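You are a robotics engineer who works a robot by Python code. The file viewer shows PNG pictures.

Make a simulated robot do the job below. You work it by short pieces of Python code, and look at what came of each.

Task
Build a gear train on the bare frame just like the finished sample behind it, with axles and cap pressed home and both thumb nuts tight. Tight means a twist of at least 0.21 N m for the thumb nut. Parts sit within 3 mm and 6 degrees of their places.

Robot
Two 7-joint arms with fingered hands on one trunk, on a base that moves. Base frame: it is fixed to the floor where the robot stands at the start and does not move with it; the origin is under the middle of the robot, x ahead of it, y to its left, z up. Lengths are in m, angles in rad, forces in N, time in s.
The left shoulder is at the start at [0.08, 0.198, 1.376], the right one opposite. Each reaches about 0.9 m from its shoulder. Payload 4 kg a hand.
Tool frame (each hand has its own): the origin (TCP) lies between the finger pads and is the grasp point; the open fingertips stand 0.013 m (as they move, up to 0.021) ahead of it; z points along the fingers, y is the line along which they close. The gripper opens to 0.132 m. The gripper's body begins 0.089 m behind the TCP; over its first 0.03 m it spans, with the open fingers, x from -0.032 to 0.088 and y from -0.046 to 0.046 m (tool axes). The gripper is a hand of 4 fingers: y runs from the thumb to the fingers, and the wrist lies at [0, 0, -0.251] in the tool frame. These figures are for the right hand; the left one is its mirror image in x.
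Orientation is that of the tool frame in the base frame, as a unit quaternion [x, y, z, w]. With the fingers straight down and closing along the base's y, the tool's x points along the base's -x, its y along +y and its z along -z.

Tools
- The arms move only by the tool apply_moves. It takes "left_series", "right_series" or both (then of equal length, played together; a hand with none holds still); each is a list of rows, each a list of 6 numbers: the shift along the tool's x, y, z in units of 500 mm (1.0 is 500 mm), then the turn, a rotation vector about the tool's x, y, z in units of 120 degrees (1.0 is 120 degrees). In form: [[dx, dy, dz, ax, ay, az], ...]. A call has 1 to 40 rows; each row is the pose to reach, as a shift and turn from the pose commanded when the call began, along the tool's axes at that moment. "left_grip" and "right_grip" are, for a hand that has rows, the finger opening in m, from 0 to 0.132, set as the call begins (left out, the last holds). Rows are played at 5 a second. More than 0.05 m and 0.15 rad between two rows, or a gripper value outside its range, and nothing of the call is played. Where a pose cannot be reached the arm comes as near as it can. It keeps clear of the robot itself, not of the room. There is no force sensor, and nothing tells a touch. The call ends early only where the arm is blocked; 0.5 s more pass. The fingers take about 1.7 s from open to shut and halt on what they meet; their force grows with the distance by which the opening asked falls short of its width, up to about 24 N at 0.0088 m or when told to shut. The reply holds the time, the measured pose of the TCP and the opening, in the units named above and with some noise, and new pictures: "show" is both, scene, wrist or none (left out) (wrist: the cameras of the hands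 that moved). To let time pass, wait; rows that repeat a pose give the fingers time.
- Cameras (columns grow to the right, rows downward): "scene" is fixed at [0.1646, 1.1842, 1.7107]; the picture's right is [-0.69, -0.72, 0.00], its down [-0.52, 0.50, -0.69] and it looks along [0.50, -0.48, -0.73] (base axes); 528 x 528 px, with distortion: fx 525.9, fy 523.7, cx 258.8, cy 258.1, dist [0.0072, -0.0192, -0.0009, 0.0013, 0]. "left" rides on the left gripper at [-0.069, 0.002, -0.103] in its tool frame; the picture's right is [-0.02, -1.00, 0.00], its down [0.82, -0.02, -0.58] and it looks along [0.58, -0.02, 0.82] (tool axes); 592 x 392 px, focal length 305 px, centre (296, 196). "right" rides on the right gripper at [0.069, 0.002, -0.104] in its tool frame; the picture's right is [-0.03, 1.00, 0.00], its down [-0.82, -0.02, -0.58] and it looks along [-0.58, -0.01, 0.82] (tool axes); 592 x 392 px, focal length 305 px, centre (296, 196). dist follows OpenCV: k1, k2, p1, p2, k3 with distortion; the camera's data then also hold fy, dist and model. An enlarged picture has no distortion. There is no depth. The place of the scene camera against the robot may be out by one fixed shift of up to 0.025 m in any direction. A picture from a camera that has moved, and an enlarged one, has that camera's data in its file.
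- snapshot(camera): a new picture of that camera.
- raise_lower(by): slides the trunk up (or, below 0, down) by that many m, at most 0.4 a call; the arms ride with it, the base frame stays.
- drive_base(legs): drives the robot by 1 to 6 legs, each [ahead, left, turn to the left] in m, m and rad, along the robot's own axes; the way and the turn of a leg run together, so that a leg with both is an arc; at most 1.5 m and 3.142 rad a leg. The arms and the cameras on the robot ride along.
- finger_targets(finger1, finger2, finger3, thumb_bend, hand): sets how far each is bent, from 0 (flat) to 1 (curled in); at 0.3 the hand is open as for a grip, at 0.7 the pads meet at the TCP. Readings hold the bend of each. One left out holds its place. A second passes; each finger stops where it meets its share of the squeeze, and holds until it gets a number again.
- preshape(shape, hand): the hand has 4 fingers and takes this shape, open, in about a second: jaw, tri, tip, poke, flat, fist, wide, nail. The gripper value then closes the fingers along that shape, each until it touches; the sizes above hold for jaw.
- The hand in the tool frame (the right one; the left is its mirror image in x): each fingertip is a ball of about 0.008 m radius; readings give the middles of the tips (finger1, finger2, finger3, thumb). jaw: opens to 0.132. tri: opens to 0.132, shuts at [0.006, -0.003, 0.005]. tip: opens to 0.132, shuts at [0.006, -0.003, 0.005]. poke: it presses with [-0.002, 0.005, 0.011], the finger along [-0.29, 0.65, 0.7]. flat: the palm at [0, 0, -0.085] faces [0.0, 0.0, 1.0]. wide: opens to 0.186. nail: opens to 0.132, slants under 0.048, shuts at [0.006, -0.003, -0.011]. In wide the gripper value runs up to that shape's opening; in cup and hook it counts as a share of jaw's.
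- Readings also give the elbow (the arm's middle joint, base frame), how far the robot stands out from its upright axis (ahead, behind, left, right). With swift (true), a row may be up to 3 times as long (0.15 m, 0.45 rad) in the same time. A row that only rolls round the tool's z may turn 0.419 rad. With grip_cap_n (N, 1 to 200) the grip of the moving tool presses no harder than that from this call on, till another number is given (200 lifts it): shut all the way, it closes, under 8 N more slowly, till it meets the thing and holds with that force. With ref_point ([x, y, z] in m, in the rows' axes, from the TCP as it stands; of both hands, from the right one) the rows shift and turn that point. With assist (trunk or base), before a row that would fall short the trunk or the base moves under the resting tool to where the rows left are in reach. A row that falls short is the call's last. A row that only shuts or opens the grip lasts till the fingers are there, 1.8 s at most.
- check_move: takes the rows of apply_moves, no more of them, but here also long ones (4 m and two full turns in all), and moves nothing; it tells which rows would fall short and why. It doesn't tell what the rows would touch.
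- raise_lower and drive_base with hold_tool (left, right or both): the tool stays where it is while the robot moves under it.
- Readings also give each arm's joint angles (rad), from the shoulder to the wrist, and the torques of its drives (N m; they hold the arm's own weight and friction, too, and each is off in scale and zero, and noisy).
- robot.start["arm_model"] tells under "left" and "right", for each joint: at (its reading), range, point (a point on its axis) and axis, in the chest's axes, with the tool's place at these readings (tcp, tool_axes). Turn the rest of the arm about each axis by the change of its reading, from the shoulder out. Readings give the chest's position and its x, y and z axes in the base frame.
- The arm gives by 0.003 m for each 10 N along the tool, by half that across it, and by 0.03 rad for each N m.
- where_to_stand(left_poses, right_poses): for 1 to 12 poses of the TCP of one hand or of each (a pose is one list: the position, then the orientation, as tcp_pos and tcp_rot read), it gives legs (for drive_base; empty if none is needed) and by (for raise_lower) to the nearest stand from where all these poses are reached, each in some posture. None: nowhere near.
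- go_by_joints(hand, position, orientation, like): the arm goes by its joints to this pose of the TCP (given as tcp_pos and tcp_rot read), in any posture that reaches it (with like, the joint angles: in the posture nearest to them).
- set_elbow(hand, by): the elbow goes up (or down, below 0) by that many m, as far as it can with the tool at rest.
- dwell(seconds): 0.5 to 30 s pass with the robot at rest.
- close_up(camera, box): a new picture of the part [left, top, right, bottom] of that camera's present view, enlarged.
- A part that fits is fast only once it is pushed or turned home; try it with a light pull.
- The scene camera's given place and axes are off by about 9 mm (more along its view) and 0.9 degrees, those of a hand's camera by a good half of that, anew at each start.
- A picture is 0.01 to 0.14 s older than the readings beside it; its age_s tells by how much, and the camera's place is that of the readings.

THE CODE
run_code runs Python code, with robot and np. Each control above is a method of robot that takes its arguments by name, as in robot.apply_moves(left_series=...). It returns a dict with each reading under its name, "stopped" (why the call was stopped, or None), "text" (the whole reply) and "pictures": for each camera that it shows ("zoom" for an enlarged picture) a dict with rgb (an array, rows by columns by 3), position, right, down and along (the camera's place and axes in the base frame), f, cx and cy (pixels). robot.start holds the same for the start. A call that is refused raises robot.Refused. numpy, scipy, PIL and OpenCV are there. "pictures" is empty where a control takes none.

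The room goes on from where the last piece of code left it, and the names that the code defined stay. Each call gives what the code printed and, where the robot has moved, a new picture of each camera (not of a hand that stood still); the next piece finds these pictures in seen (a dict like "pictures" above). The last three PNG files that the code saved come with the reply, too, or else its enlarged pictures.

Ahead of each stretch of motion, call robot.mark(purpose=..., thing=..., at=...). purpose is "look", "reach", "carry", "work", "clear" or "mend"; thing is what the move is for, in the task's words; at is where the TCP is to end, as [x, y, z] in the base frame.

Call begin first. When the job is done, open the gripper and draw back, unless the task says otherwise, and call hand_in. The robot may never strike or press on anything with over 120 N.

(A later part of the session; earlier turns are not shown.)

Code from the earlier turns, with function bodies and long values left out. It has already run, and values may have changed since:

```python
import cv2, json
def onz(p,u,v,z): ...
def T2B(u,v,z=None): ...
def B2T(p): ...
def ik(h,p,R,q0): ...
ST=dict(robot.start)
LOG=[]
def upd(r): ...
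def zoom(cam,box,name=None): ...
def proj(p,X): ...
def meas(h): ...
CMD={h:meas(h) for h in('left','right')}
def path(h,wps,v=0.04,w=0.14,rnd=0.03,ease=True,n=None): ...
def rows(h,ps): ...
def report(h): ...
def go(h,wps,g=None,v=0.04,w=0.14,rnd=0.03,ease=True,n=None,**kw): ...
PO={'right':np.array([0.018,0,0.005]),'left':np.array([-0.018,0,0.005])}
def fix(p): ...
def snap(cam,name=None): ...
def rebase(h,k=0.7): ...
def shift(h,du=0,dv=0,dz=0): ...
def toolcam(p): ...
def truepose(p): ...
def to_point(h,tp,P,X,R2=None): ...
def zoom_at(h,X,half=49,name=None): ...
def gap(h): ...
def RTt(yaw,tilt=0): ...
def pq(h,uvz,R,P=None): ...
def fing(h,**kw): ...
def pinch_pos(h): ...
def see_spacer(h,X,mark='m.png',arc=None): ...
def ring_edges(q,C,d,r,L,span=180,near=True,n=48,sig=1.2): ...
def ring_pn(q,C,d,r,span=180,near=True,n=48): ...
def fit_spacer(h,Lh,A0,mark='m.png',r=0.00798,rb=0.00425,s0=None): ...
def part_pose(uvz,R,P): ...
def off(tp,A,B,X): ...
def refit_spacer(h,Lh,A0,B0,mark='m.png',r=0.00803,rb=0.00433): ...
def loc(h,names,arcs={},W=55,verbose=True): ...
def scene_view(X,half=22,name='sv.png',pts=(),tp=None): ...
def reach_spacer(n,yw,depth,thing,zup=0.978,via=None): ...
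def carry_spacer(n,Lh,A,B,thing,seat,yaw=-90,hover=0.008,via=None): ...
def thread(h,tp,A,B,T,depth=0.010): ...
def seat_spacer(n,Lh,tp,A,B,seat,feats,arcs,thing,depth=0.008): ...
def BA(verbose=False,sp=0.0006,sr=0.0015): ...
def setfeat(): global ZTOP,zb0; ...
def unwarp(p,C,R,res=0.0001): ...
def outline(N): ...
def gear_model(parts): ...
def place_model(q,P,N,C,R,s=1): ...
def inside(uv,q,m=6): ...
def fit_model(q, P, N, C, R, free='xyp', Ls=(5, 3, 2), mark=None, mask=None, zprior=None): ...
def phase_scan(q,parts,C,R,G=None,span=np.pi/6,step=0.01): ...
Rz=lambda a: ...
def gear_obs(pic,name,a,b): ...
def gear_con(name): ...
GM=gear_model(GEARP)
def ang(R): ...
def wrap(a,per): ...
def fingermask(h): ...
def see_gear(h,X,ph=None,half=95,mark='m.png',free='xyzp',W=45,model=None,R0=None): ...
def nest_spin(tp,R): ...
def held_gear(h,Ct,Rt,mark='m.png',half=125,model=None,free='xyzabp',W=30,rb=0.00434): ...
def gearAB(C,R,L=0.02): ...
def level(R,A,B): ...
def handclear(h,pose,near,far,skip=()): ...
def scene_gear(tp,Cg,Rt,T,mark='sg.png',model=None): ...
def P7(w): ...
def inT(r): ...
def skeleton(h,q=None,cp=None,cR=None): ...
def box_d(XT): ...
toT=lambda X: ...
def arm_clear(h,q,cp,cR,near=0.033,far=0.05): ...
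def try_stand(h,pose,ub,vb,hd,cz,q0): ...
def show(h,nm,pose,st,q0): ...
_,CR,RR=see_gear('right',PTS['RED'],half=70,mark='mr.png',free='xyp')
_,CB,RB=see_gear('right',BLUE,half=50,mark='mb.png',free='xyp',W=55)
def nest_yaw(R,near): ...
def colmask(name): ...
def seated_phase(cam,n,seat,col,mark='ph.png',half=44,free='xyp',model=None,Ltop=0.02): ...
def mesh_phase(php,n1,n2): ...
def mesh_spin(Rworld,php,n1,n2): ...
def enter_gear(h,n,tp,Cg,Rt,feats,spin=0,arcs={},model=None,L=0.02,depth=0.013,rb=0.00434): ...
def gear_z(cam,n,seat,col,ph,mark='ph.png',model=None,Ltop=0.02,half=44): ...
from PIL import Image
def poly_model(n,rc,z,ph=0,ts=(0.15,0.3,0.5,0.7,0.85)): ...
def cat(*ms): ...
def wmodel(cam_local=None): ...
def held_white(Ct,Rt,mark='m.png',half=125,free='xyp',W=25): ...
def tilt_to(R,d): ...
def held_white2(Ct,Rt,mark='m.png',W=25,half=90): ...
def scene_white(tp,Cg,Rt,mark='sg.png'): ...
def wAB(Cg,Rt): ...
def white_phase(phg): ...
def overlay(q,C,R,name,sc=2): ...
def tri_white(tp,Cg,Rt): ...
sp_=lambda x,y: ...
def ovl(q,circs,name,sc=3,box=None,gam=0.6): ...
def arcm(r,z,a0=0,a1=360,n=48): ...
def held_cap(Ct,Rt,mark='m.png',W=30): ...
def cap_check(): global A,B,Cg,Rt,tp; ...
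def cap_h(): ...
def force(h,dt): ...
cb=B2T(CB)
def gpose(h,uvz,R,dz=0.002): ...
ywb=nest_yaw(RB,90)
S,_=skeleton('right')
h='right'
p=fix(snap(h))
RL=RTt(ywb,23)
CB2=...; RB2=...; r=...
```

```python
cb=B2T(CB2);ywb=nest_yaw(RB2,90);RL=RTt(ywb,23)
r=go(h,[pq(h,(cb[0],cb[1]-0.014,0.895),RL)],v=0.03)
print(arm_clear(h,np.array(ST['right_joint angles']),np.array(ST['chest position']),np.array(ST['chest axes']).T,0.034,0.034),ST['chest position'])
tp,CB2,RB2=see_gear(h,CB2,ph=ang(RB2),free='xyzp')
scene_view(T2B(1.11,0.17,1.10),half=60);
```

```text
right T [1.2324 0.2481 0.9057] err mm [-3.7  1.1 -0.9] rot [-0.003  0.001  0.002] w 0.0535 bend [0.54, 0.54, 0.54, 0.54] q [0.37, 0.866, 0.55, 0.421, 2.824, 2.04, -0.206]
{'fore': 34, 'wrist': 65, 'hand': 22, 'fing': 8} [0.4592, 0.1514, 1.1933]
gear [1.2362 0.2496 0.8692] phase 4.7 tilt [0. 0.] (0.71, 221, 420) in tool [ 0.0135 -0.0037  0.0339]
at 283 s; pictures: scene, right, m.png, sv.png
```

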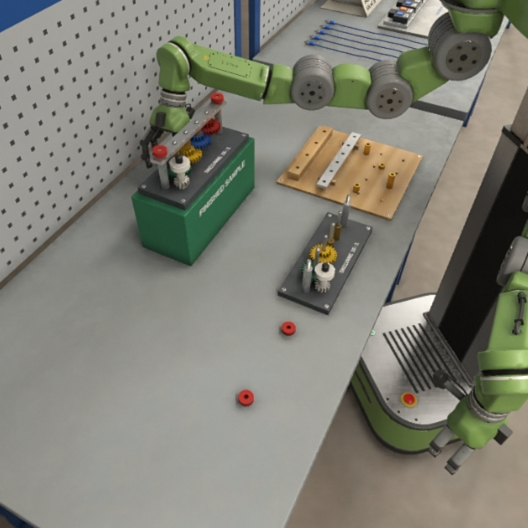

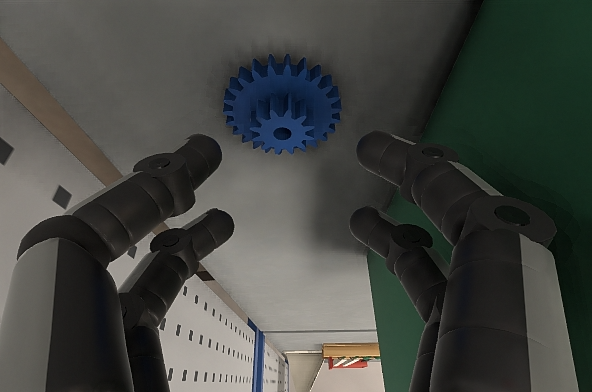

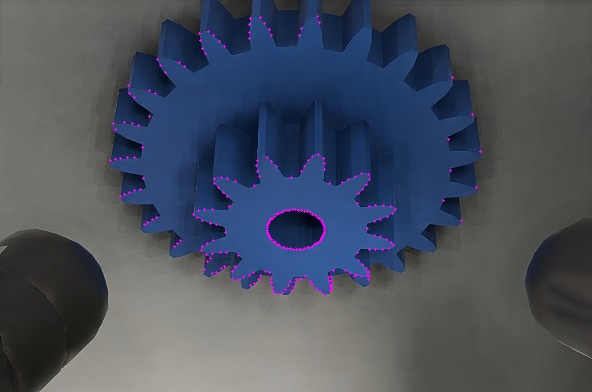

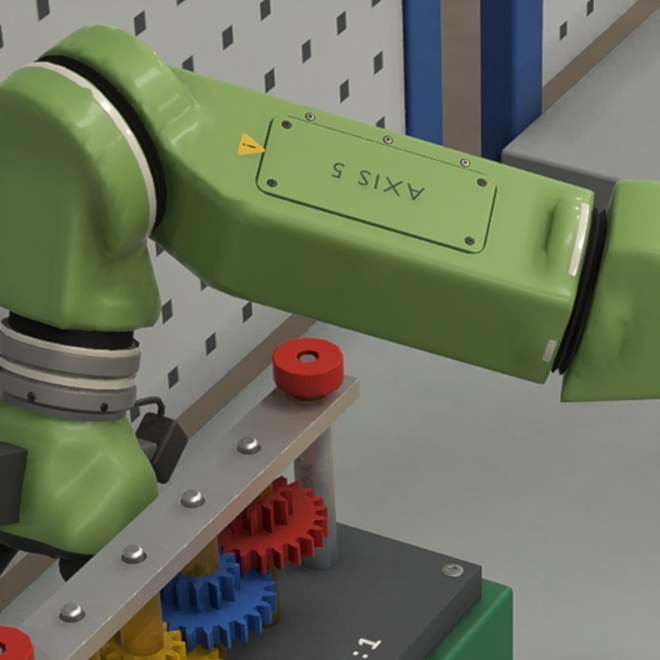

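```python
rebase(h,0.8)
tp,CB2,RB2=see_gear(h,np.r_[CB2[:2],0.8712],ph=np.radians(4.2),free='xyp',half=100)
tp,CB3,RB3=see_gear(h,CB2,ph=ang(RB2),free='xyzp',half=100)
print(np.degrees(nest_spin(tp,RB3)))
```

```text
gear [1.2361 0.2475 0.8712] phase 4.3 tilt [0. 0.] (0.47, 215, 420) in tool [ 0.0148 -0.0035  0.0312]
gear [1.2362 0.2498 0.8691] phase 4.8 tilt [0. 0.] (0.76, 213, 420) in tool [ 0.0134 -0.0037  0.034 ]
0.5177327642242682
at 283 s; pictures: m.png
```

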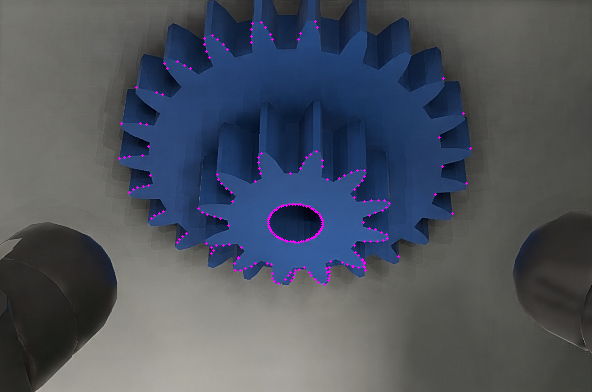

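```python
RLb=RTt(nest_yaw(RB2,90),23)
w=to_point(h,tp,PO[h],CB2+T2B(0,-0.0003,-0.0018),RLb)
print(robot.check_move(right_series=rows(h,[w]))['text'][:100])
r=go(h,[w],v=0.01)
print(arm_clear(h,np.array(ST['right_joint angles']),np.array(ST['chest position']),np.array(ST['chest axes']).T,0.034,0.034),ST['chest position'])
tp,CB3,RB3=see_gear(h,CB2,ph=ang(RB2),free='xyp',half=125)
print('gear top rel pinch (T)',(B2T(CB3)-B2T(tp[0]+tp[1]@PO[h]))*1000,np.degrees(nest_spin(tp,RB3)))
```

```text
every row is in reach
right fingertips at the last pose, as now bent (base frame): [[1.054, 0.629, 0
right T [1.2353 0.2629 0.8819] err mm [-1.5  1.8  0.7] rot [-0.004  0.    -0.001] w 0.0535 bend [0.54, 0.54, 0.54, 0.54] q [0.354, 0.93, 0.422, 0.449, 2.852, 1.983, -0.173]
{'fore': 26, 'wrist': 62, 'hand': 25, 'fing': 11} [0.4595, 0.1514, 1.1843]
gear [1.2366 0.2477 0.8712] phase 4.3 tilt [0. 0.] (0.57, 217, 420) in tool [0.0167 0.0003 0.0059]
gear top rel pinch (T) [-0.252   1.5614 -0.3287] 0.10412439431701422
at 285 s; pictures: scene, right, m.png
```

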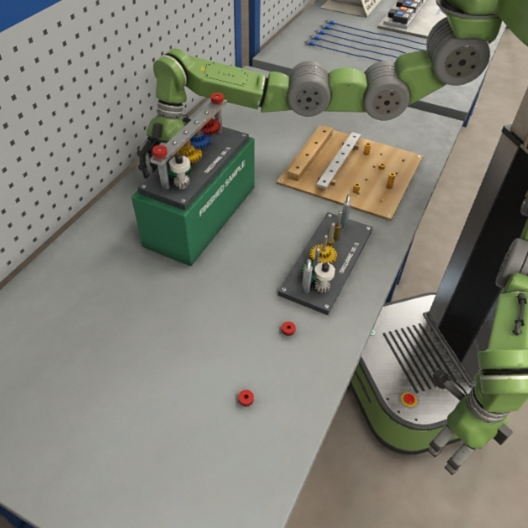

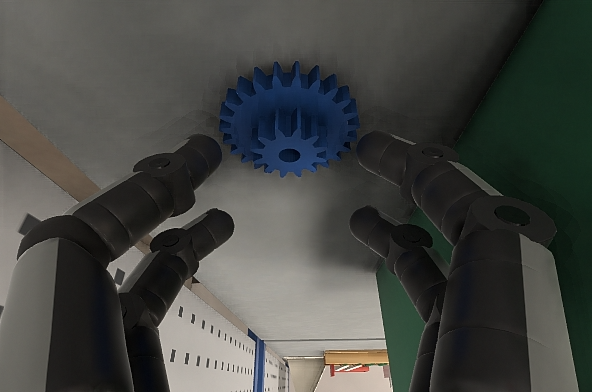

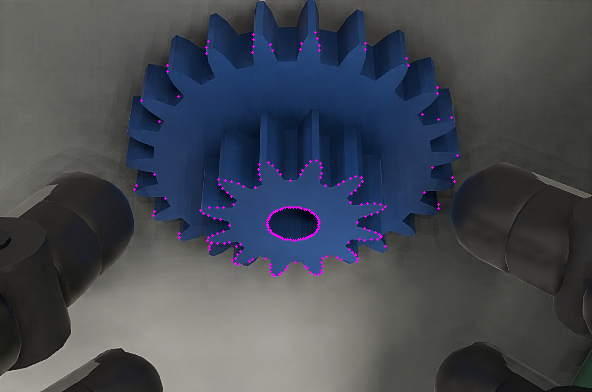

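```python
z=zoom_at(h,CB3-[0,0,0.006],half=85);z['rgb']=(255*(z['rgb']/255)**0.6).astype(np.uint8);q=fix(z)
def gear_vis(q,C,R):
    P,N=GM;cam=R.T@(q['position']-C);keep=np.ones(len(P),bool)
    for i,p in enumerate(P):
        if p[2]<-0.001:
            t=np.linspace(0,1,300)[:,None];X=p+(cam-p)*t;keep[i]=not((X[:,2]<0.0005)&(np.hypot(X[:,0],X[:,1])<0.0165)).any()
    return P[keep],N[keep]
M=gear_vis(q,CB3,RB3)
for dz in (0.002,0,-0.002):
    C0=onz(q,*proj(q,CB3)[0],CB3[2]+dz)
    C,R,s,e=fit_model(q,*M,C0,RB3,'xyzp',Ls=(4,3,2),mark='m.png');print(dz,B2T(C),np.degrees(ang(R)),e)
im=cv2.resize(z['rgb'],None,fx=2,fy=2,interpolation=cv2.INTER_CUBIC)
for k in proj(q,C+M[0]@R.T):cv2.circle(im,(int(k[0]*2+1),int(k[1]*2+1)),2,(255,0,255),-1)
Image.fromarray(im).save('o1.png')
```

```text
0.002 [1.2366 0.248  0.871 ] 4.1819131714742985 (0.33, 179, 361)
0 [1.2366 0.2481 0.8709] 4.186306774232314 (0.37, 181, 361)
-0.002 [1.2366 0.2481 0.8709] 4.218067969328365 (0.38, 176, 361)
at 285 s; pictures: m.png, o1.png
```

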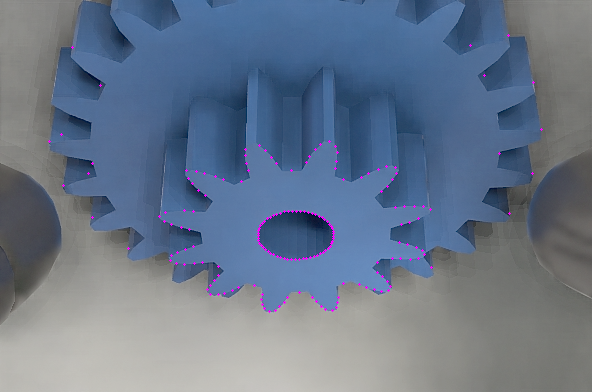

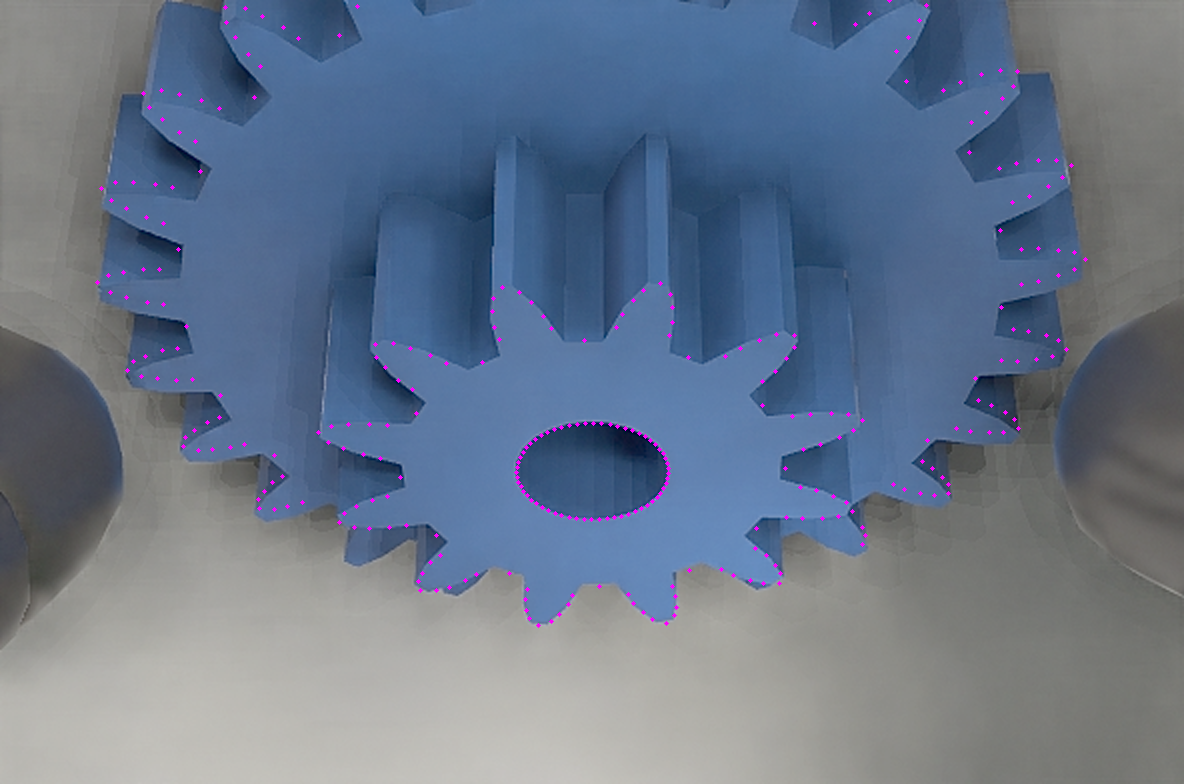

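```python
mw=M[0][:,2]<-0.001
Cx,Rx,s,e=fit_model(q,M[0][mw],M[1][mw],C+[0,0,0.0008],R,'z',Ls=(4,3,2));print('wheel dz',(Cx-C)[2],e);WZ=-0.012+(Cx-C)[2]
GEARP=[(12,0,0),(0.00434,0,0),(24,WZ,-np.pi/24)];GM=gear_model(GEARP)
tp=truepose(z);CB3,RB3=C,R
w=to_point(h,tp,PO[h],CB3+T2B(0,-0.0002,-0.0016));print(B2T(w[0]-CMD[h][0])*1000)
r=go(h,[w],v=0.002,ease=False)
tp,CB3,RB3=see_gear(h,CB3,ph=ang(RB3),free='xyzp',half=110)
print('gear top rel pinch (T)',(B2T(CB3)-B2T(tp[0]+tp[1]@PO[h]))*1000,np.degrees(nest_spin(tp,RB3)))
```

```text
wheel dz 0.0010126255012181673 (0.73, 102, 181)
[-0.2448  1.7309 -2.2606]
right T [1.2358 0.2635 0.8794] err mm [-0.7  0.8  0.4] rot [-0.003  0.     0.   ] w 0.0535 bend [0.54, 0.54, 0.54, 0.54] q [0.351, 0.937, 0.41, 0.445, 2.857, 1.969, -0.166]
gear [1.2359 0.2487 0.8702] phase 4.3 tilt [0. 0.] (0.37, 339, 420) in tool [0.0171 0.0002 0.0029]
gear top rel pinch (T) [-0.1715  0.0779  2.2581] 0.08535601884565132
at 285 s; pictures: scene, m.png
```

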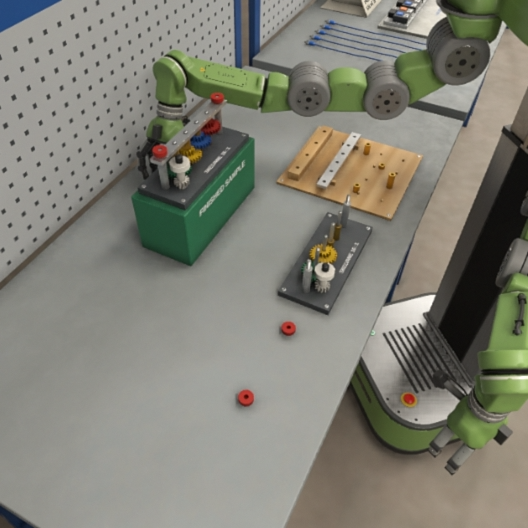

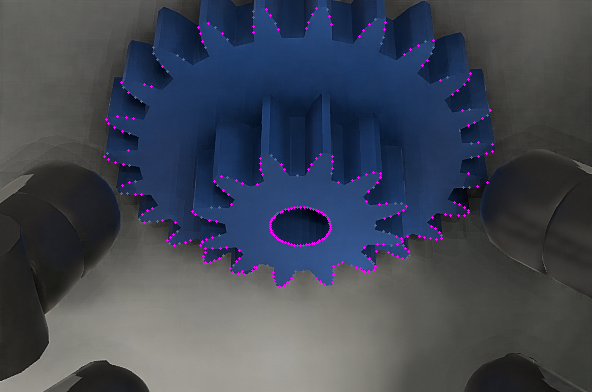

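```python
fing(h,finger1=0.595,thumb_bend=0.63)
fing(h,finger1=0.68)
Cg=tp[1].T@(CB3-tp[0]);Rt=tp[1].T@RB3
Cg,Rt=held_gear(h,Cg,Rt)
robot.mark(purpose='carry',thing='blue gear',at=pq(h,(0.7785,0.289,0.915),RLb)[0].tolist())
r=go(h,[shift(h,0,-0.005,0.015)],v=0.008,ease=False);print(ST['right_fingertips'])
Cg,Rt=held_gear(h,Cg,Rt);tp=truepose(snap(h));print(B2T(tp[0]+tp[1]@Cg),np.degrees(B2T((tp[1]@Rt)[:,2])[:2]))
```

```text
right tips [[0.0183, 0.0267, 0.0053], [-0.0179, 0.034, 0.0046], [-0.0187, -0.0346, 0.0049], [0.0188, -0.02, 0.0057]] [0.59, 0.54, 0.54, 0.63] 286.1
right tips [[0.0185, 0.0239, 0.0086], [-0.0179, 0.034, 0.0046], [-0.0187, -0.0346, 0.0049], [0.0179, -0.0196, 0.0036]] [0.59, 0.54, 0.54, 0.62] 287.1
held at [0.0175 0.0018 0.0037] tilt [22.4 -1.7] phase -75.3 (0.28, 277, 420)
right T [1.2345 0.2576 0.8937] err mm [-2.  -0.2 -0.3] rot [-0.004  0.    -0.001] w 0.027 bend [0.61, 0.54, 0.54, 0.64] q [0.36, 0.923, 0.454, 0.452, 2.831, 2.023, -0.188]
[[0.0176, 0.0228, 0.0072], [-0.0179, 0.034, 0.0046], [-0.0187, -0.0346, 0.0049], [0.0178, -0.0199, 0.0061]]
held at [0.0192 0.0062 0.0092] tilt [23.4 -4.6] phase -66.7 (0.75, 68, 420)
[1.2302 0.2436 0.8788] [-4.606   1.2398]
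at 288 s; pictures: scene, right, m.png
```

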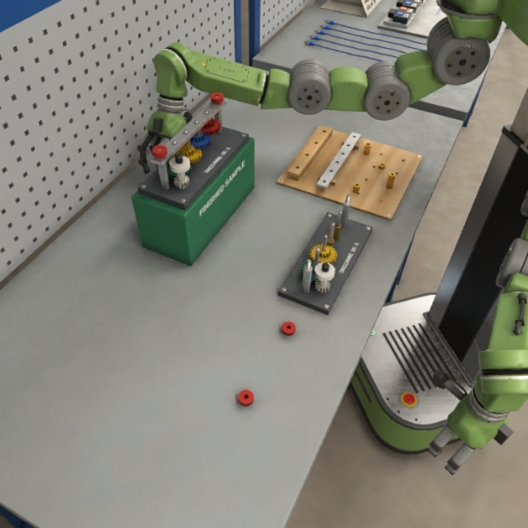

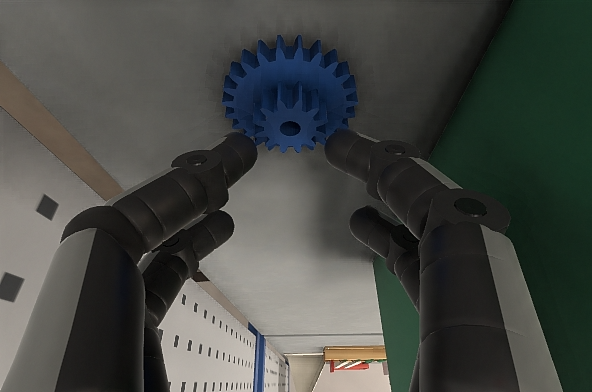

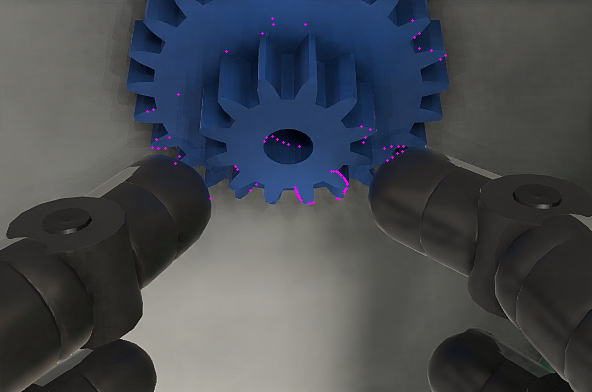

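```python
robot.mark(purpose='mend',thing='blue gear',at=shift(h,0,0.005,-0.014)[0].tolist())
for l in LOG:
    f=l.get('left_fingertips')
    if f and 0.03<f[0][1]-f[3][1]<0.046 and 150<l['time']<216: print(l['time'],f[0],f[3],l['left_bend'])
fing(h,finger1=0.575,thumb_bend=0.575)
tp,CB3,RB3=see_gear(h,CB3+T2B(-0.0015,0,0),ph=ang(RB3),free='xyzp',half=110)
print('gear top rel pinch (T)',(B2T(CB3)-B2T(tp[0]+tp[1]@PO[h]))*1000,np.degrees(nest_spin(tp,RB3)))
```

```text
174.1 [-0.0178, 0.0267, 0.006] [-0.0179, -0.016, 0.0046] [0.59, 0.3, 0.3, 0.64]
175.1 [-0.0181, 0.0218, 0.0065] [-0.0175, -0.0202, 0.0051] [0.61, 0.3, 0.3, 0.63]
178.1 [-0.0183, 0.0262, 0.0081] [-0.0182, -0.0152, 0.0053] [0.58, 0.3, 0.3, 0.66]
179.7 [-0.0181, 0.0258, 0.0089] [-0.0182, -0.0152, 0.0053] [0.58, 0.3, 0.3, 0.65]
184.5 [-0.0183, 0.0266, 0.0087] [-0.0182, -0.0129, 0.0044] [0.57, 0.3, 0.3, 0.66]
185.4 [-0.0183, 0.0266, 0.0087] [-0.0182, -0.0129, 0.0044] [0.57, 0.3, 0.3, 0.66]
186.6 [-0.0183, 0.0266, 0.0087] [-0.0182, -0.0129, 0.0044] [0.57, 0.3, 0.3, 0.66]
188.3 [-0.0183, 0.0266, 0.0087] [-0.0178, -0.0129, 0.0044] [0.58, 0.3, 0.3, 0.66]
202.3 [-0.0185, 0.0257, 0.005] [-0.0176, -0.0191, 0.0047] [0.59, 0.3, 0.3, 0.63]
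203.6 [-0.0177, 0.0233, 0.0075] [-0.0177, -0.019, 0.0067] [0.6, 0.3, 0.3, 0.64]
204.9 [-0.0182, 0.022, 0.0082] [-0.0177, -0.0201, 0.0048] [0.61, 0.3, 0.3, 0.63]
209.1 [-0.0183, 0.0221, 0.0082] [-0.0177, -0.0201, 0.0048] [0.6, 0.3, 0.3, 0.62]
210.7 [-0.0183, 0.0221, 0.0082] [-0.0177, -0.0201, 0.0048] [0.6, 0.3, 0.3, 0.62]
212.0 [-0.0183, 0.0221, 0.0082] [-0.0177, -0.0201, 0.0048] [0.6, 0.3, 0.3, 0.62]
213.3 [-0.0183, 0.0221, 0.0082] [-0.0177, -0.0201, 0.0048] [0.6, 0.3, 0.3, 0.62]
214.0 [-0.0183, 0.0221, 0.0082] [-0.0177, -0.0201, 0.0048] [0.6, 0.3, 0.3, 0.62]
right tips [[0.0186, 0.028, 0.0043], [-0.0179, 0.034, 0.0046], [-0.0187, -0.0346, 0.0049], [0.0179, -0.0287, 0.0053]] [0.58, 0.54, 0.54, 0.57] 288.9
gear [1.2358 0.2428 0.8702] phase 2.7 tilt [0. 0.] (0.31, 333, 420) in tool [0.0235 0.0009 0.0166]
gear top rel pinch (T) [ -0.9456  -0.5205 -12.7945] -1.529630846603986
at 289 s; pictures: scene, right, m.png
```

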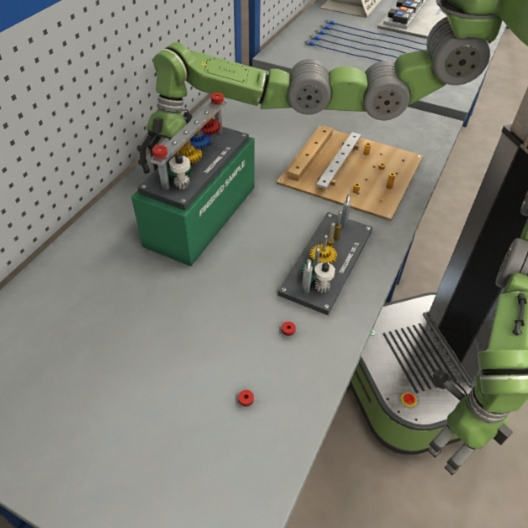

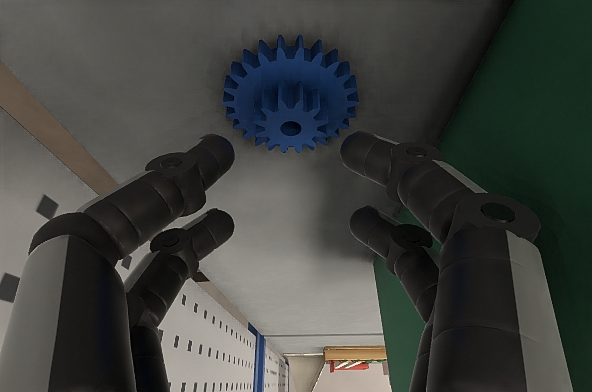

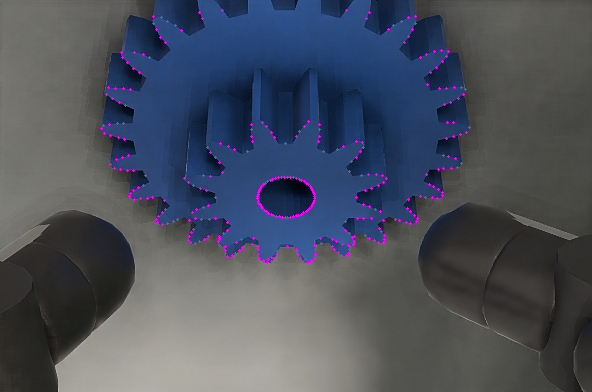

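```python
RLb=RTt(nest_yaw(RB3,90),23)
w=to_point(h,tp,PO[h],CB3+T2B(0,-0.0005,-0.0013),RLb)
r=go(h,[w],v=0.005,ease=False)
tp,CB3,RB3=see_gear(h,CB3,ph=ang(RB3),free='xyzp',half=110)
d=(B2T(CB3)-B2T(tp[0]+tp[1]@PO[h]))*1000;print('gear top rel pinch (T)',d,np.degrees(nest_spin(tp,RB3)))
```

```text
right T [1.2356 0.2577 0.8795] err mm [-0.3  0.9 -0.4] rot [-0.004 -0.003 -0.003] w 0.0434 bend [0.57, 0.54, 0.54, 0.57] q [0.358, 0.888, 0.45, 0.478, 2.843, 1.991, -0.148]
gear [1.2346 0.2432 0.8696] phase 2.9 tilt [0. 0.] (0.31, 306, 420) in tool [0.0175 0.0004 0.004 ]
gear top rel pinch (T) [-0.3919  0.0302  1.1249] 0.1763091171799513
at 290 s; pictures: scene, right, m.png
```

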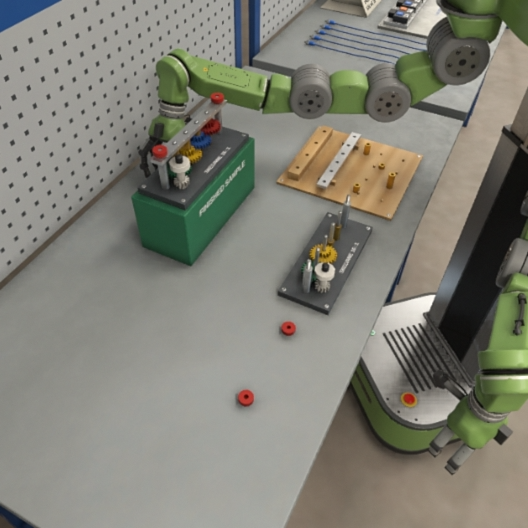

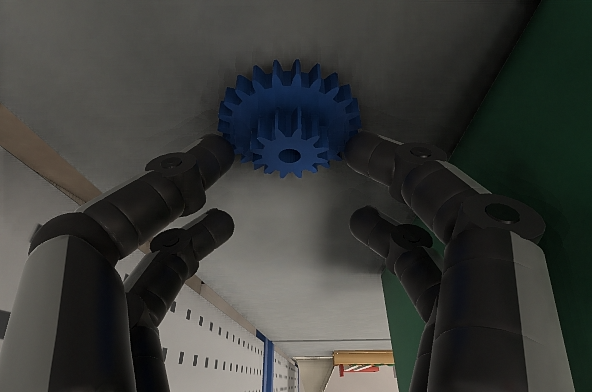

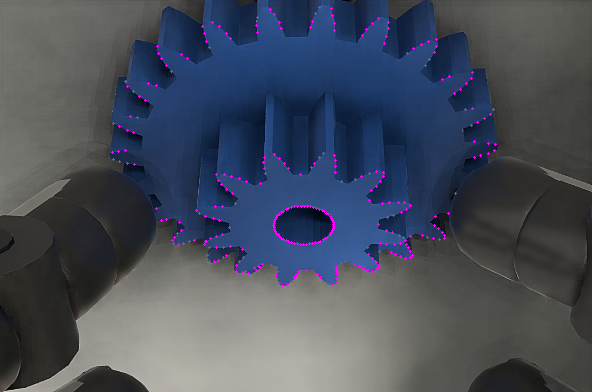

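```python
fing(h,finger1=0.605,thumb_bend=0.62)
fing(h,finger1=0.68,thumb_bend=0.66);print(gap(h))
Cg=tp[1].T@(CB3-tp[0]);Rt=tp[1].T@RB3
Cg,Rt=held_gear(h,Cg,Rt)
```

```text
right tips [[0.018, 0.025, 0.0051], [-0.0179, 0.034, 0.0046], [-0.0187, -0.0346, 0.0049], [0.0182, -0.0209, 0.005]] [0.6, 0.54, 0.54, 0.62] 290.8
right tips [[0.0178, 0.027, 0.0081], [-0.0179, 0.034, 0.0046], [-0.0187, -0.0346, 0.0049], [0.0184, -0.013, 0.0044]] [0.58, 0.54, 0.54, 0.66] 291.8
0.04
held at [ 0.0149  0.0006 -0.0011] tilt [25.9  2.2] phase -72.9 (0.65, 76, 420)
at 292 s; pictures: scene, right, m.png
```

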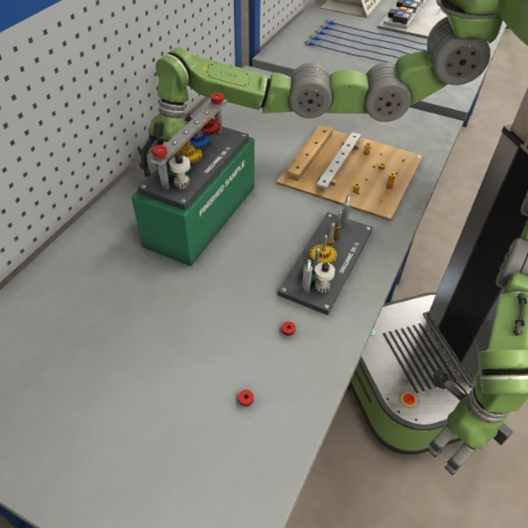

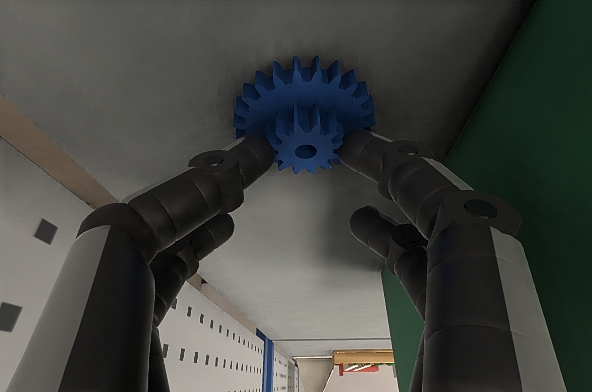

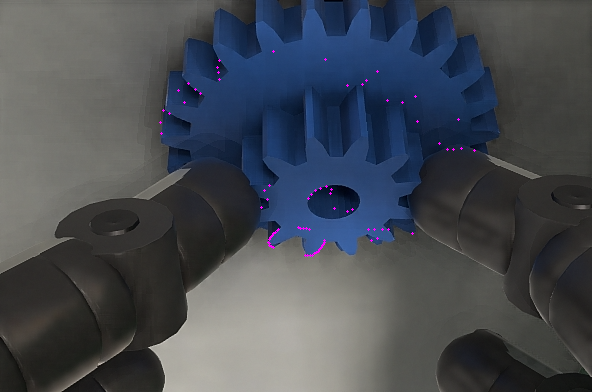

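```python
Cg=tp[1].T@(CB3-tp[0])+[0,0.0065,0];Rt=tp[1].T@RB3
Cg,Rt=held_gear(h,Cg,Rt)
robot.mark(purpose='carry',thing='blue gear',at=pq(h,(0.7785,0.289,0.915),RLb)[0].tolist())
r=go(h,[shift(h,0,0,0.016)],v=0.006,ease=False);print(ST['right_fingertips'])
Cg,Rt=held_gear(h,Cg,Rt);tp=truepose(snap(h));print(B2T(tp[0]+tp[1]@Cg),np.degrees(B2T((tp[1]@Rt)[:,2])[:2]))
```

```text
held at [0.0183 0.0068 0.0057] tilt [22.2 -1.5] phase -74.9 (0.28, 262, 420)
right T [1.2354 0.2575 0.8967] err mm [-0.5  0.8  0.8] rot [-0.002 -0.004 -0.004] w 0.0308 bend [0.59, 0.54, 0.54, 0.64] q [0.358, 0.901, 0.471, 0.475, 2.822, 2.03, -0.161]
[[0.0177, 0.0248, 0.0095], [-0.0179, 0.034, 0.0046], [-0.0187, -0.0346, 0.0049], [0.0178, -0.0219, 0.0066]]
held at [0.0221 0.0026 0.0059] tilt [23.6 -0.5] phase -71.9 (0.9, 59, 420)
[1.2327 0.2395 0.8833] [-0.6861  1.3882]
at 293 s; pictures: scene, right, m.png
```

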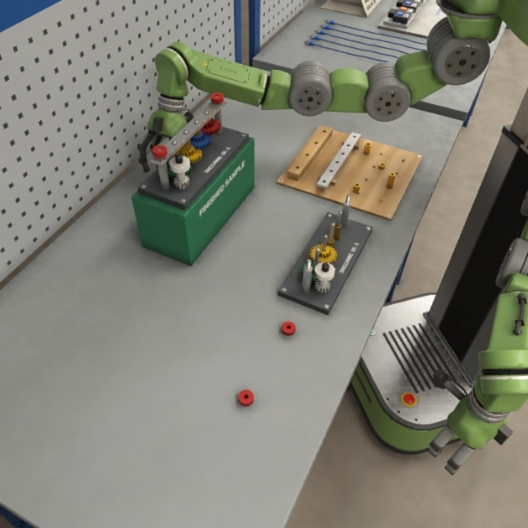

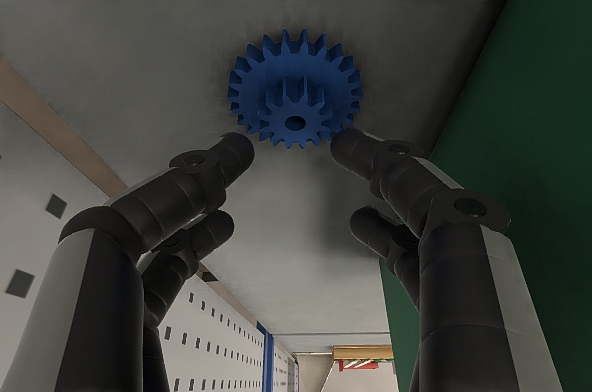

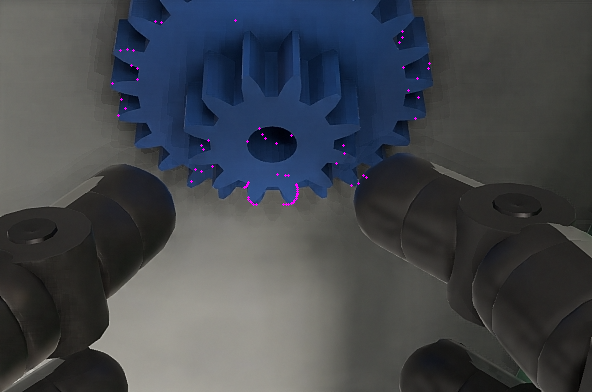

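```python
for l in LOG[-9:]:
    print(l.get('time'),l.get('right_shape'),l.get('right_bend'),l.get('right_fingertips',[None]*4)[0],l.get('right_fingertips',[None]*4)[3],l.get('right_grip_width'),l.get('right_joint torques'))
print(LOG[-1]['text'])
tp,CB4,RB4=see_gear(h,CB3+T2B(-0.003,0,0),ph=ang(RB3),free='xyzp',half=110)
d=(B2T(CB4)-B2T(tp[0]+tp[1]@PO[h]))*1000;print('gear top rel pinch (T)',d,np.degrees(nest_spin(tp,RB4)))
z=zoom(h,[180,70,420,229]);q=toolcam(z);im=(255*(z['rgb']/255)**0.55).astype(np.uint8);im=cv2.resize(im,None,fx=2,fy=2,interpolation=cv2.INTER_CUBIC)
for f in (ST['right_fingertips'][0],ST['right_fingertips'][3]):
    f=np.array(f);c=proj(q,f)[0];r_=q['f']*0.008/np.dot(f-q['position'],q['along']);cv2.circle(im,(int(c[0]*2),int(c[1]*2)),int(r_*2),(255,0,255),1)
Image.fromarray(im).save('o1.png')
```

```text
285.2 fingers [0.54, 0.54, 0.54, 0.54] [0.0175, 0.0345, 0.0052] [0.0179, -0.0331, 0.0053] 0.0535 [-0.05, 25.47, 17.79, 6.18, 0.29, -0.04, 0.06]
286.1 fingers [0.59, 0.54, 0.54, 0.63] [0.0183, 0.0267, 0.0053] [0.0188, -0.02, 0.0057] 0.0311 [0.1, 25.3, 17.38, 6.12, 0.27, 0.06, 0.02]
287.1 fingers [0.59, 0.54, 0.54, 0.62] [0.0185, 0.0239, 0.0086] [0.0179, -0.0196, 0.0036] 0.0295 [-0.02, 24.01, 15.48, 5.33, 0.1, -0.19, 0.02]
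288.0 fingers [0.61, 0.54, 0.54, 0.64] [0.0176, 0.0228, 0.0072] [0.0178, -0.0199, 0.0061] 0.027 [-0.03, 25.64, 17.13, 5.89, 0.34, -0.04, 0.02]
288.9 fingers [0.58, 0.54, 0.54, 0.57] [0.0186, 0.028, 0.0043] [0.0179, -0.0287, 0.0053] 0.0426 [0.07, 25.14, 17.51, 6.3, 0.27, 0.05, 0.02]
289.9 fingers [0.57, 0.54, 0.54, 0.57] [0.0178, 0.0284, 0.0051] [0.0179, -0.0287, 0.0053] 0.0434 [-0.32, 25.54, 17.43, 6.28, 0.27, -0.05, 0.02]
290.8 fingers [0.6, 0.54, 0.54, 0.62] [0.018, 0.025, 0.0051] [0.0182, -0.0209, 0.005] 0.0311 [-0.04, 24.76, 17.49, 6.18, 0.25, 0.01, 0.04]
291.8 fingers [0.58, 0.54, 0.54, 0.66] [0.0178, 0.027, 0.0081] [0.0184, -0.013, 0.0044] 0.0252 [-0.59, 21.8, 14.09, 4.33, 0.08, 0.16, -0.01]
292.9 fingers [0.59, 0.54, 0.54, 0.64] [0.0177, 0.0248, 0.0095] [0.0178, -0.0219, 0.0066] 0.0308 [-0.15, 24.84, 17.07, 6.03, 0.28, -0.02, 0.04]
time: 292.9
left_tcp_pos: [0.2049, 0.6733, 0.8118]
left_tcp_rot: [0.053, 0.999, -0.001, 0.0]
left_grip_width: 0.0503
left_shape: jaw
left_bend: [0.55, 0.54, 0.54, 0.55]
left_fingertips: [[-0.0179, 0.0325, 0.0046], [0.0176, 0.0337, 0.0045], [0.0175, -0.0347, 0.0053], [-0.0184, -0.0325, 0.0051]]
left_joint angles: [0.75, -0.496, 1.553, 0.894, 1.026, -2.552, 0.621]
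left_joint torques: [-0.95, 8.8, 12.53, 5.74, -0.17, 0.14, -0.06]
left_elbow: [0.2927, 0.3877, 0.9823]
right_tcp_pos: [1.082, 0.6495, 0.8967]
right_tcp_rot: [0.791, -0.579, -0.159, -0.119]
right_grip_width: 0.0308
right_shape: fingers
right_bend: [0.59, 0.54, 0.54, 0.64]
right_fingertips: [[0.0177, 0.0248, 0.0095], [-0.0179, 0.034, 0.0046], [-0.0187, -0.0346, 0.0049], [0.0178, -0.0219, 0.0066]]
right_joint angles: [0.358, 0.901, 0.471, 0.475, 2.822, 2.03, -0.161]
right_joint torques: [-0.15, 24.84, 17.07, 6.03, 0.28, -0.02, 0.04]
right_elbow: [0.8902, 0.3412, 1.0809]
right joints allow a turn about the tool's z of: [3.142, -2.793]
trunk travel left (down, up): [-0.592, 0.248]
robot x, y, heading: [0.4573, 0.1512, 1.119]
stands out: [0.779, 0.275, 0.513, 0.463]
chest position: [0.4578, 0.1513, 1.1832]
chest axes: [[0.4365, 0.8997, -0.0025], [-0.8997, 0.4365, 0.0001], [0.0012, 0.0023, 1.0]]
gear [1.2326 0.2416 0.8708] phase 1.8 tilt [0. 0.] (0.35, 337, 420) in tool [0.025  0.0028 0.0183]
gear top rel pinch (T) [ -2.7507  -1.178  -14.9861] -0.8491192777792682
at 293 s; pictures: m.png, o1.png
```

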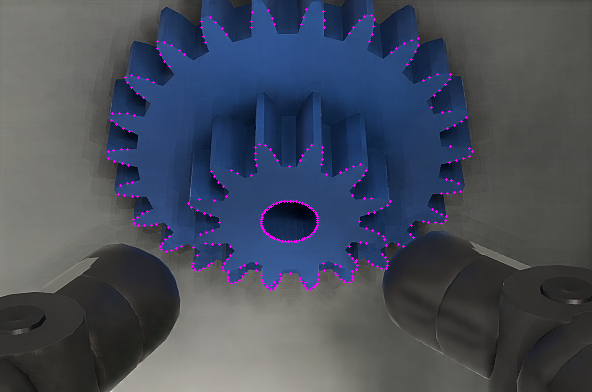

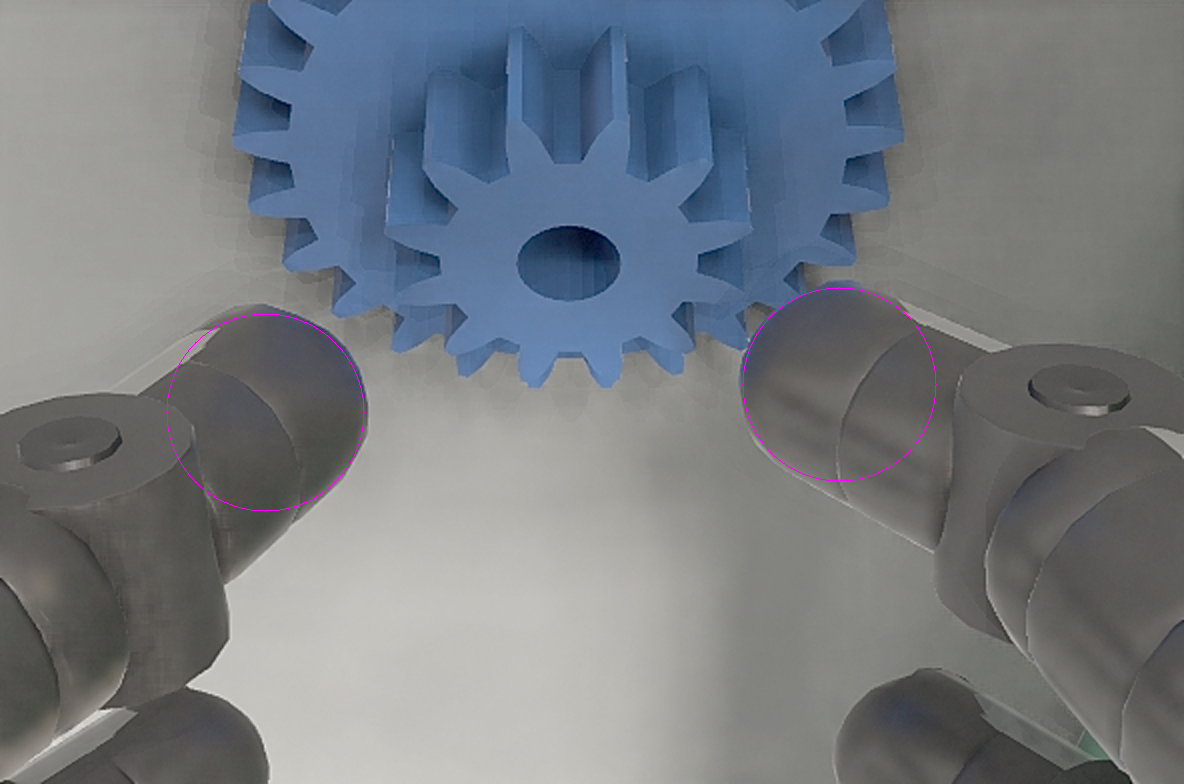

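```python
robot.mark(purpose='mend',thing='blue gear',at=shift(h,-0.003,0,-0.017)[0].tolist())
fing(h,finger1=0.58,thumb_bend=0.58)
RLb=RTt(nest_yaw(RB4,90),23)
w=to_point(h,tp,PO[h],CB4+T2B(0,-0.0002,-0.0019),RLb)
r=go(h,[w],v=0.006,ease=False,grip_cap_n=200)
tp,CB3,RB3=see_gear(h,CB4,ph=ang(RB4),free='xyzp',half=110)
d=(B2T(CB3)-B2T(tp[0]+tp[1]@PO[h]))*1000;print('gear top rel pinch (T)',d,np.degrees(nest_spin(tp,RB3)));t0=np.array(ST['right_joint torques']);print(t0,ST['right_fingertips'])
for l in LOG:
    if 200<l['time']<206: print(l['time'],l['left_joint torques'])
```

```text
right tips [[0.0184, 0.0302, 0.0058], [-0.0179, 0.034, 0.0046], [-0.0187, -0.0346, 0.0049], [0.0177, -0.0294, 0.0057]] [0.56, 0.54, 0.54, 0.57] 294.0
right T [1.2323 0.2574 0.8789] err mm [-1.1  2.  -0.1] rot [ 0.003 -0.     0.006] w 0.0437 bend [0.57, 0.54, 0.54, 0.57] q [0.36, 0.862, 0.468, 0.499, 2.843, 2.004, -0.143]
gear [1.233  0.2408 0.8709] phase 1.8 tilt [0. 0.] (0.35, 296, 420) in tool [ 0.0169 -0.0002  0.0025]
gear top rel pinch (T) [0.209  0.0404 2.7512] -0.2614556817007423
[ 0.13 24.38 17.51  6.41  0.28  0.03  0.03] [[0.0175, 0.0294, 0.005], [-0.0179, 0.034, 0.0046], [-0.0187, -0.0346, 0.0049], [0.0177, -0.0294, 0.0057]]
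200.1 [-0.27, 16.34, 12.68, 5.78, -0.04, 0.11, -0.01]
201.5 [-0.63, 17.26, 12.36, 5.95, -0.2, 0.08, -0.02]
202.3 [-0.44, 17.08, 12.24, 5.82, -0.16, 0.16, -0.07]
203.6 [-0.32, 14.94, 10.0, 4.87, -0.22, 0.16, -0.09]
204.9 [-0.41, 17.48, 12.72, 5.98, -0.1, 0.13, -0.03]
at 295 s; pictures: scene, right, m.png
```

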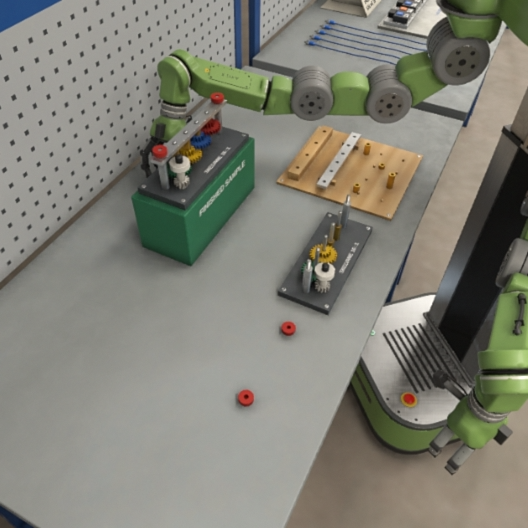

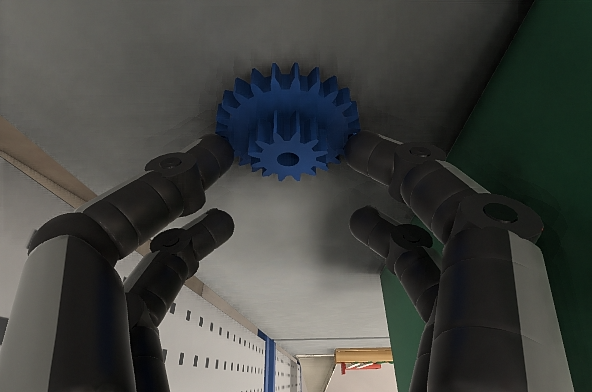

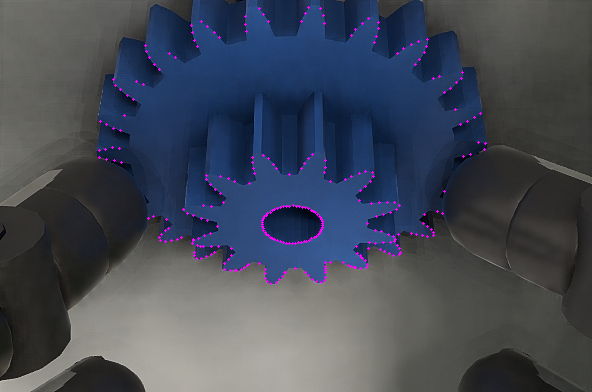

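```python
r=go(h,[shift(h,0,0,0.0011)],v=0.002,ease=False)
tp,CB3,RB3=see_gear(h,CB3,ph=ang(RB3),free='xyzp',half=110)
d=(B2T(CB3)-B2T(tp[0]+tp[1]@PO[h]))*1000;print('gear top rel pinch (T)',d);t0=np.array(ST['right_joint torques'])
fing(h,finger1=0.60,thumb_bend=0.627);print(np.array(ST['right_joint torques'])-t0)
fing(h,finger1=0.627);print(np.array(ST['right_joint torques'])-t0,gap(h))
Cg=tp[1].T@(CB3-tp[0]);Rt=tp[1].T@RB3
Cg,Rt=held_gear(h,Cg,Rt)
```

```text
right T [1.2328 0.256  0.8803] err mm [-0.6  0.7  0.2] rot [ 0.003 -0.     0.004] w 0.0437 bend [0.57, 0.54, 0.54, 0.57] q [0.361, 0.86, 0.471, 0.499, 2.841, 2.007, -0.147]
gear [1.2332 0.2418 0.8697] phase 1.8 tilt [0. 0.] (0.42, 300, 420) in tool [ 0.0166 -0.0001  0.004 ]
gear top rel pinch (T) [0.1492 0.8719 1.4546]
right tips [[0.0181, 0.0244, 0.0041], [-0.0179, 0.034, 0.0046], [-0.0187, -0.0346, 0.0049], [0.0183, -0.0215, 0.0051]] [0.6, 0.54, 0.54, 0.62] 296.5
[ 0.36  0.03 -0.09 -0.26  0.06 -0.02  0.04]
right tips [[0.0186, 0.0209, 0.0053], [-0.0179, 0.034, 0.0046], [-0.0187, -0.0346, 0.0049], [0.0183, -0.0215, 0.0051]] [0.62, 0.54, 0.54, 0.62] 297.8
[ 0.15 -0.17 -0.45 -0.62  0.02  0.11  0.  ] 0.0424
held at [ 0.018  -0.0004  0.0036] tilt [22.6 -0.1] phase -76.3 (0.28, 265, 420)
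at 298 s; pictures: scene, right, m.png
```

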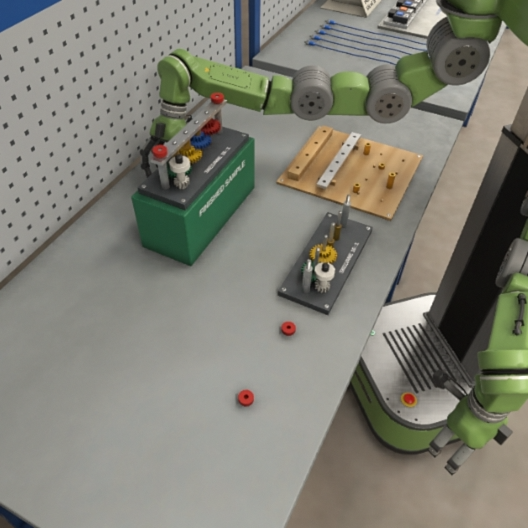

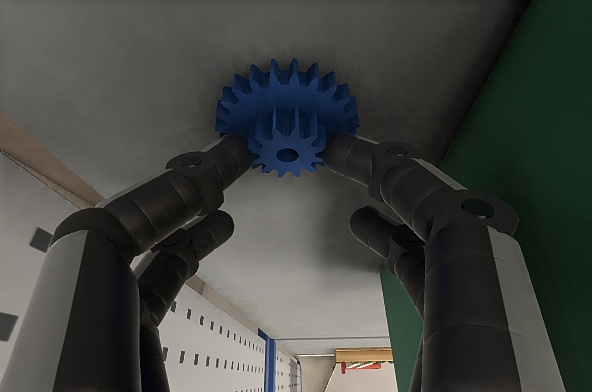

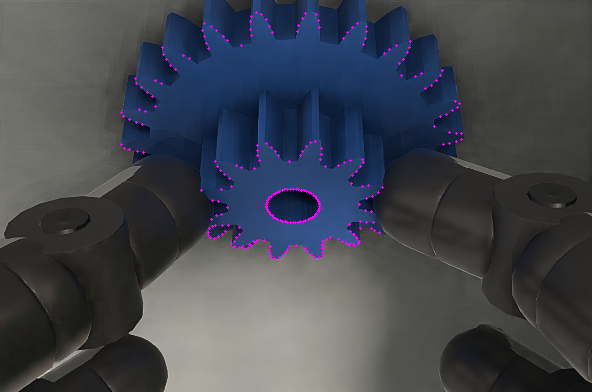

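```python
fing(h,finger1=0.635,thumb_bend=0.635);print(np.array(ST['right_joint torques'])-t0,gap(h))
robot.mark(purpose='carry',thing='blue gear',at=pq(h,(0.7785,0.289,0.915),RLb)[0].tolist())
r=go(h,[shift(h,0,0,0.014)],v=0.006,ease=False);print(ST['right_fingertips'],np.array(ST['right_joint torques'])-t0)
Cg,Rt=held_gear(h,Cg,Rt);tp=truepose(snap(h));print(B2T(tp[0]+tp[1]@Cg),np.degrees(B2T((tp[1]@Rt)[:,2])[:2]))
```

```text
right tips [[0.0177, 0.0194, 0.0068], [-0.0179, 0.034, 0.0046], [-0.0187, -0.0346, 0.0049], [0.0171, -0.0209, 0.0047]] [0.63, 0.54, 0.54, 0.62] 298.8
[ 0.73 -1.59 -0.89 -0.36 -0.09 -0.17 -0.01] 0.0403
right T [1.2332 0.2564 0.8943] err mm [-0.2  1.   0.2] rot [ 0.005 -0.001  0.005] w 0.0255 bend [0.63, 0.54, 0.54, 0.62] q [0.361, 0.869, 0.492, 0.497, 2.822, 2.046, -0.157]
[[0.0177, 0.0194, 0.0068], [-0.0179, 0.034, 0.0046], [-0.0187, -0.0346, 0.0049], [0.0171, -0.0209, 0.0047]] [ 0.14  0.75 -0.28 -0.41  0.08 -0.07  0.02]
held at [ 0.0184 -0.0007  0.0039] tilt [22.5 -0.2] phase -76.1 (0.27, 244, 420)
[1.2335 0.2398 0.8845] [-0.1785 -0.1675]
at 300 s; pictures: scene, right, m.png
```

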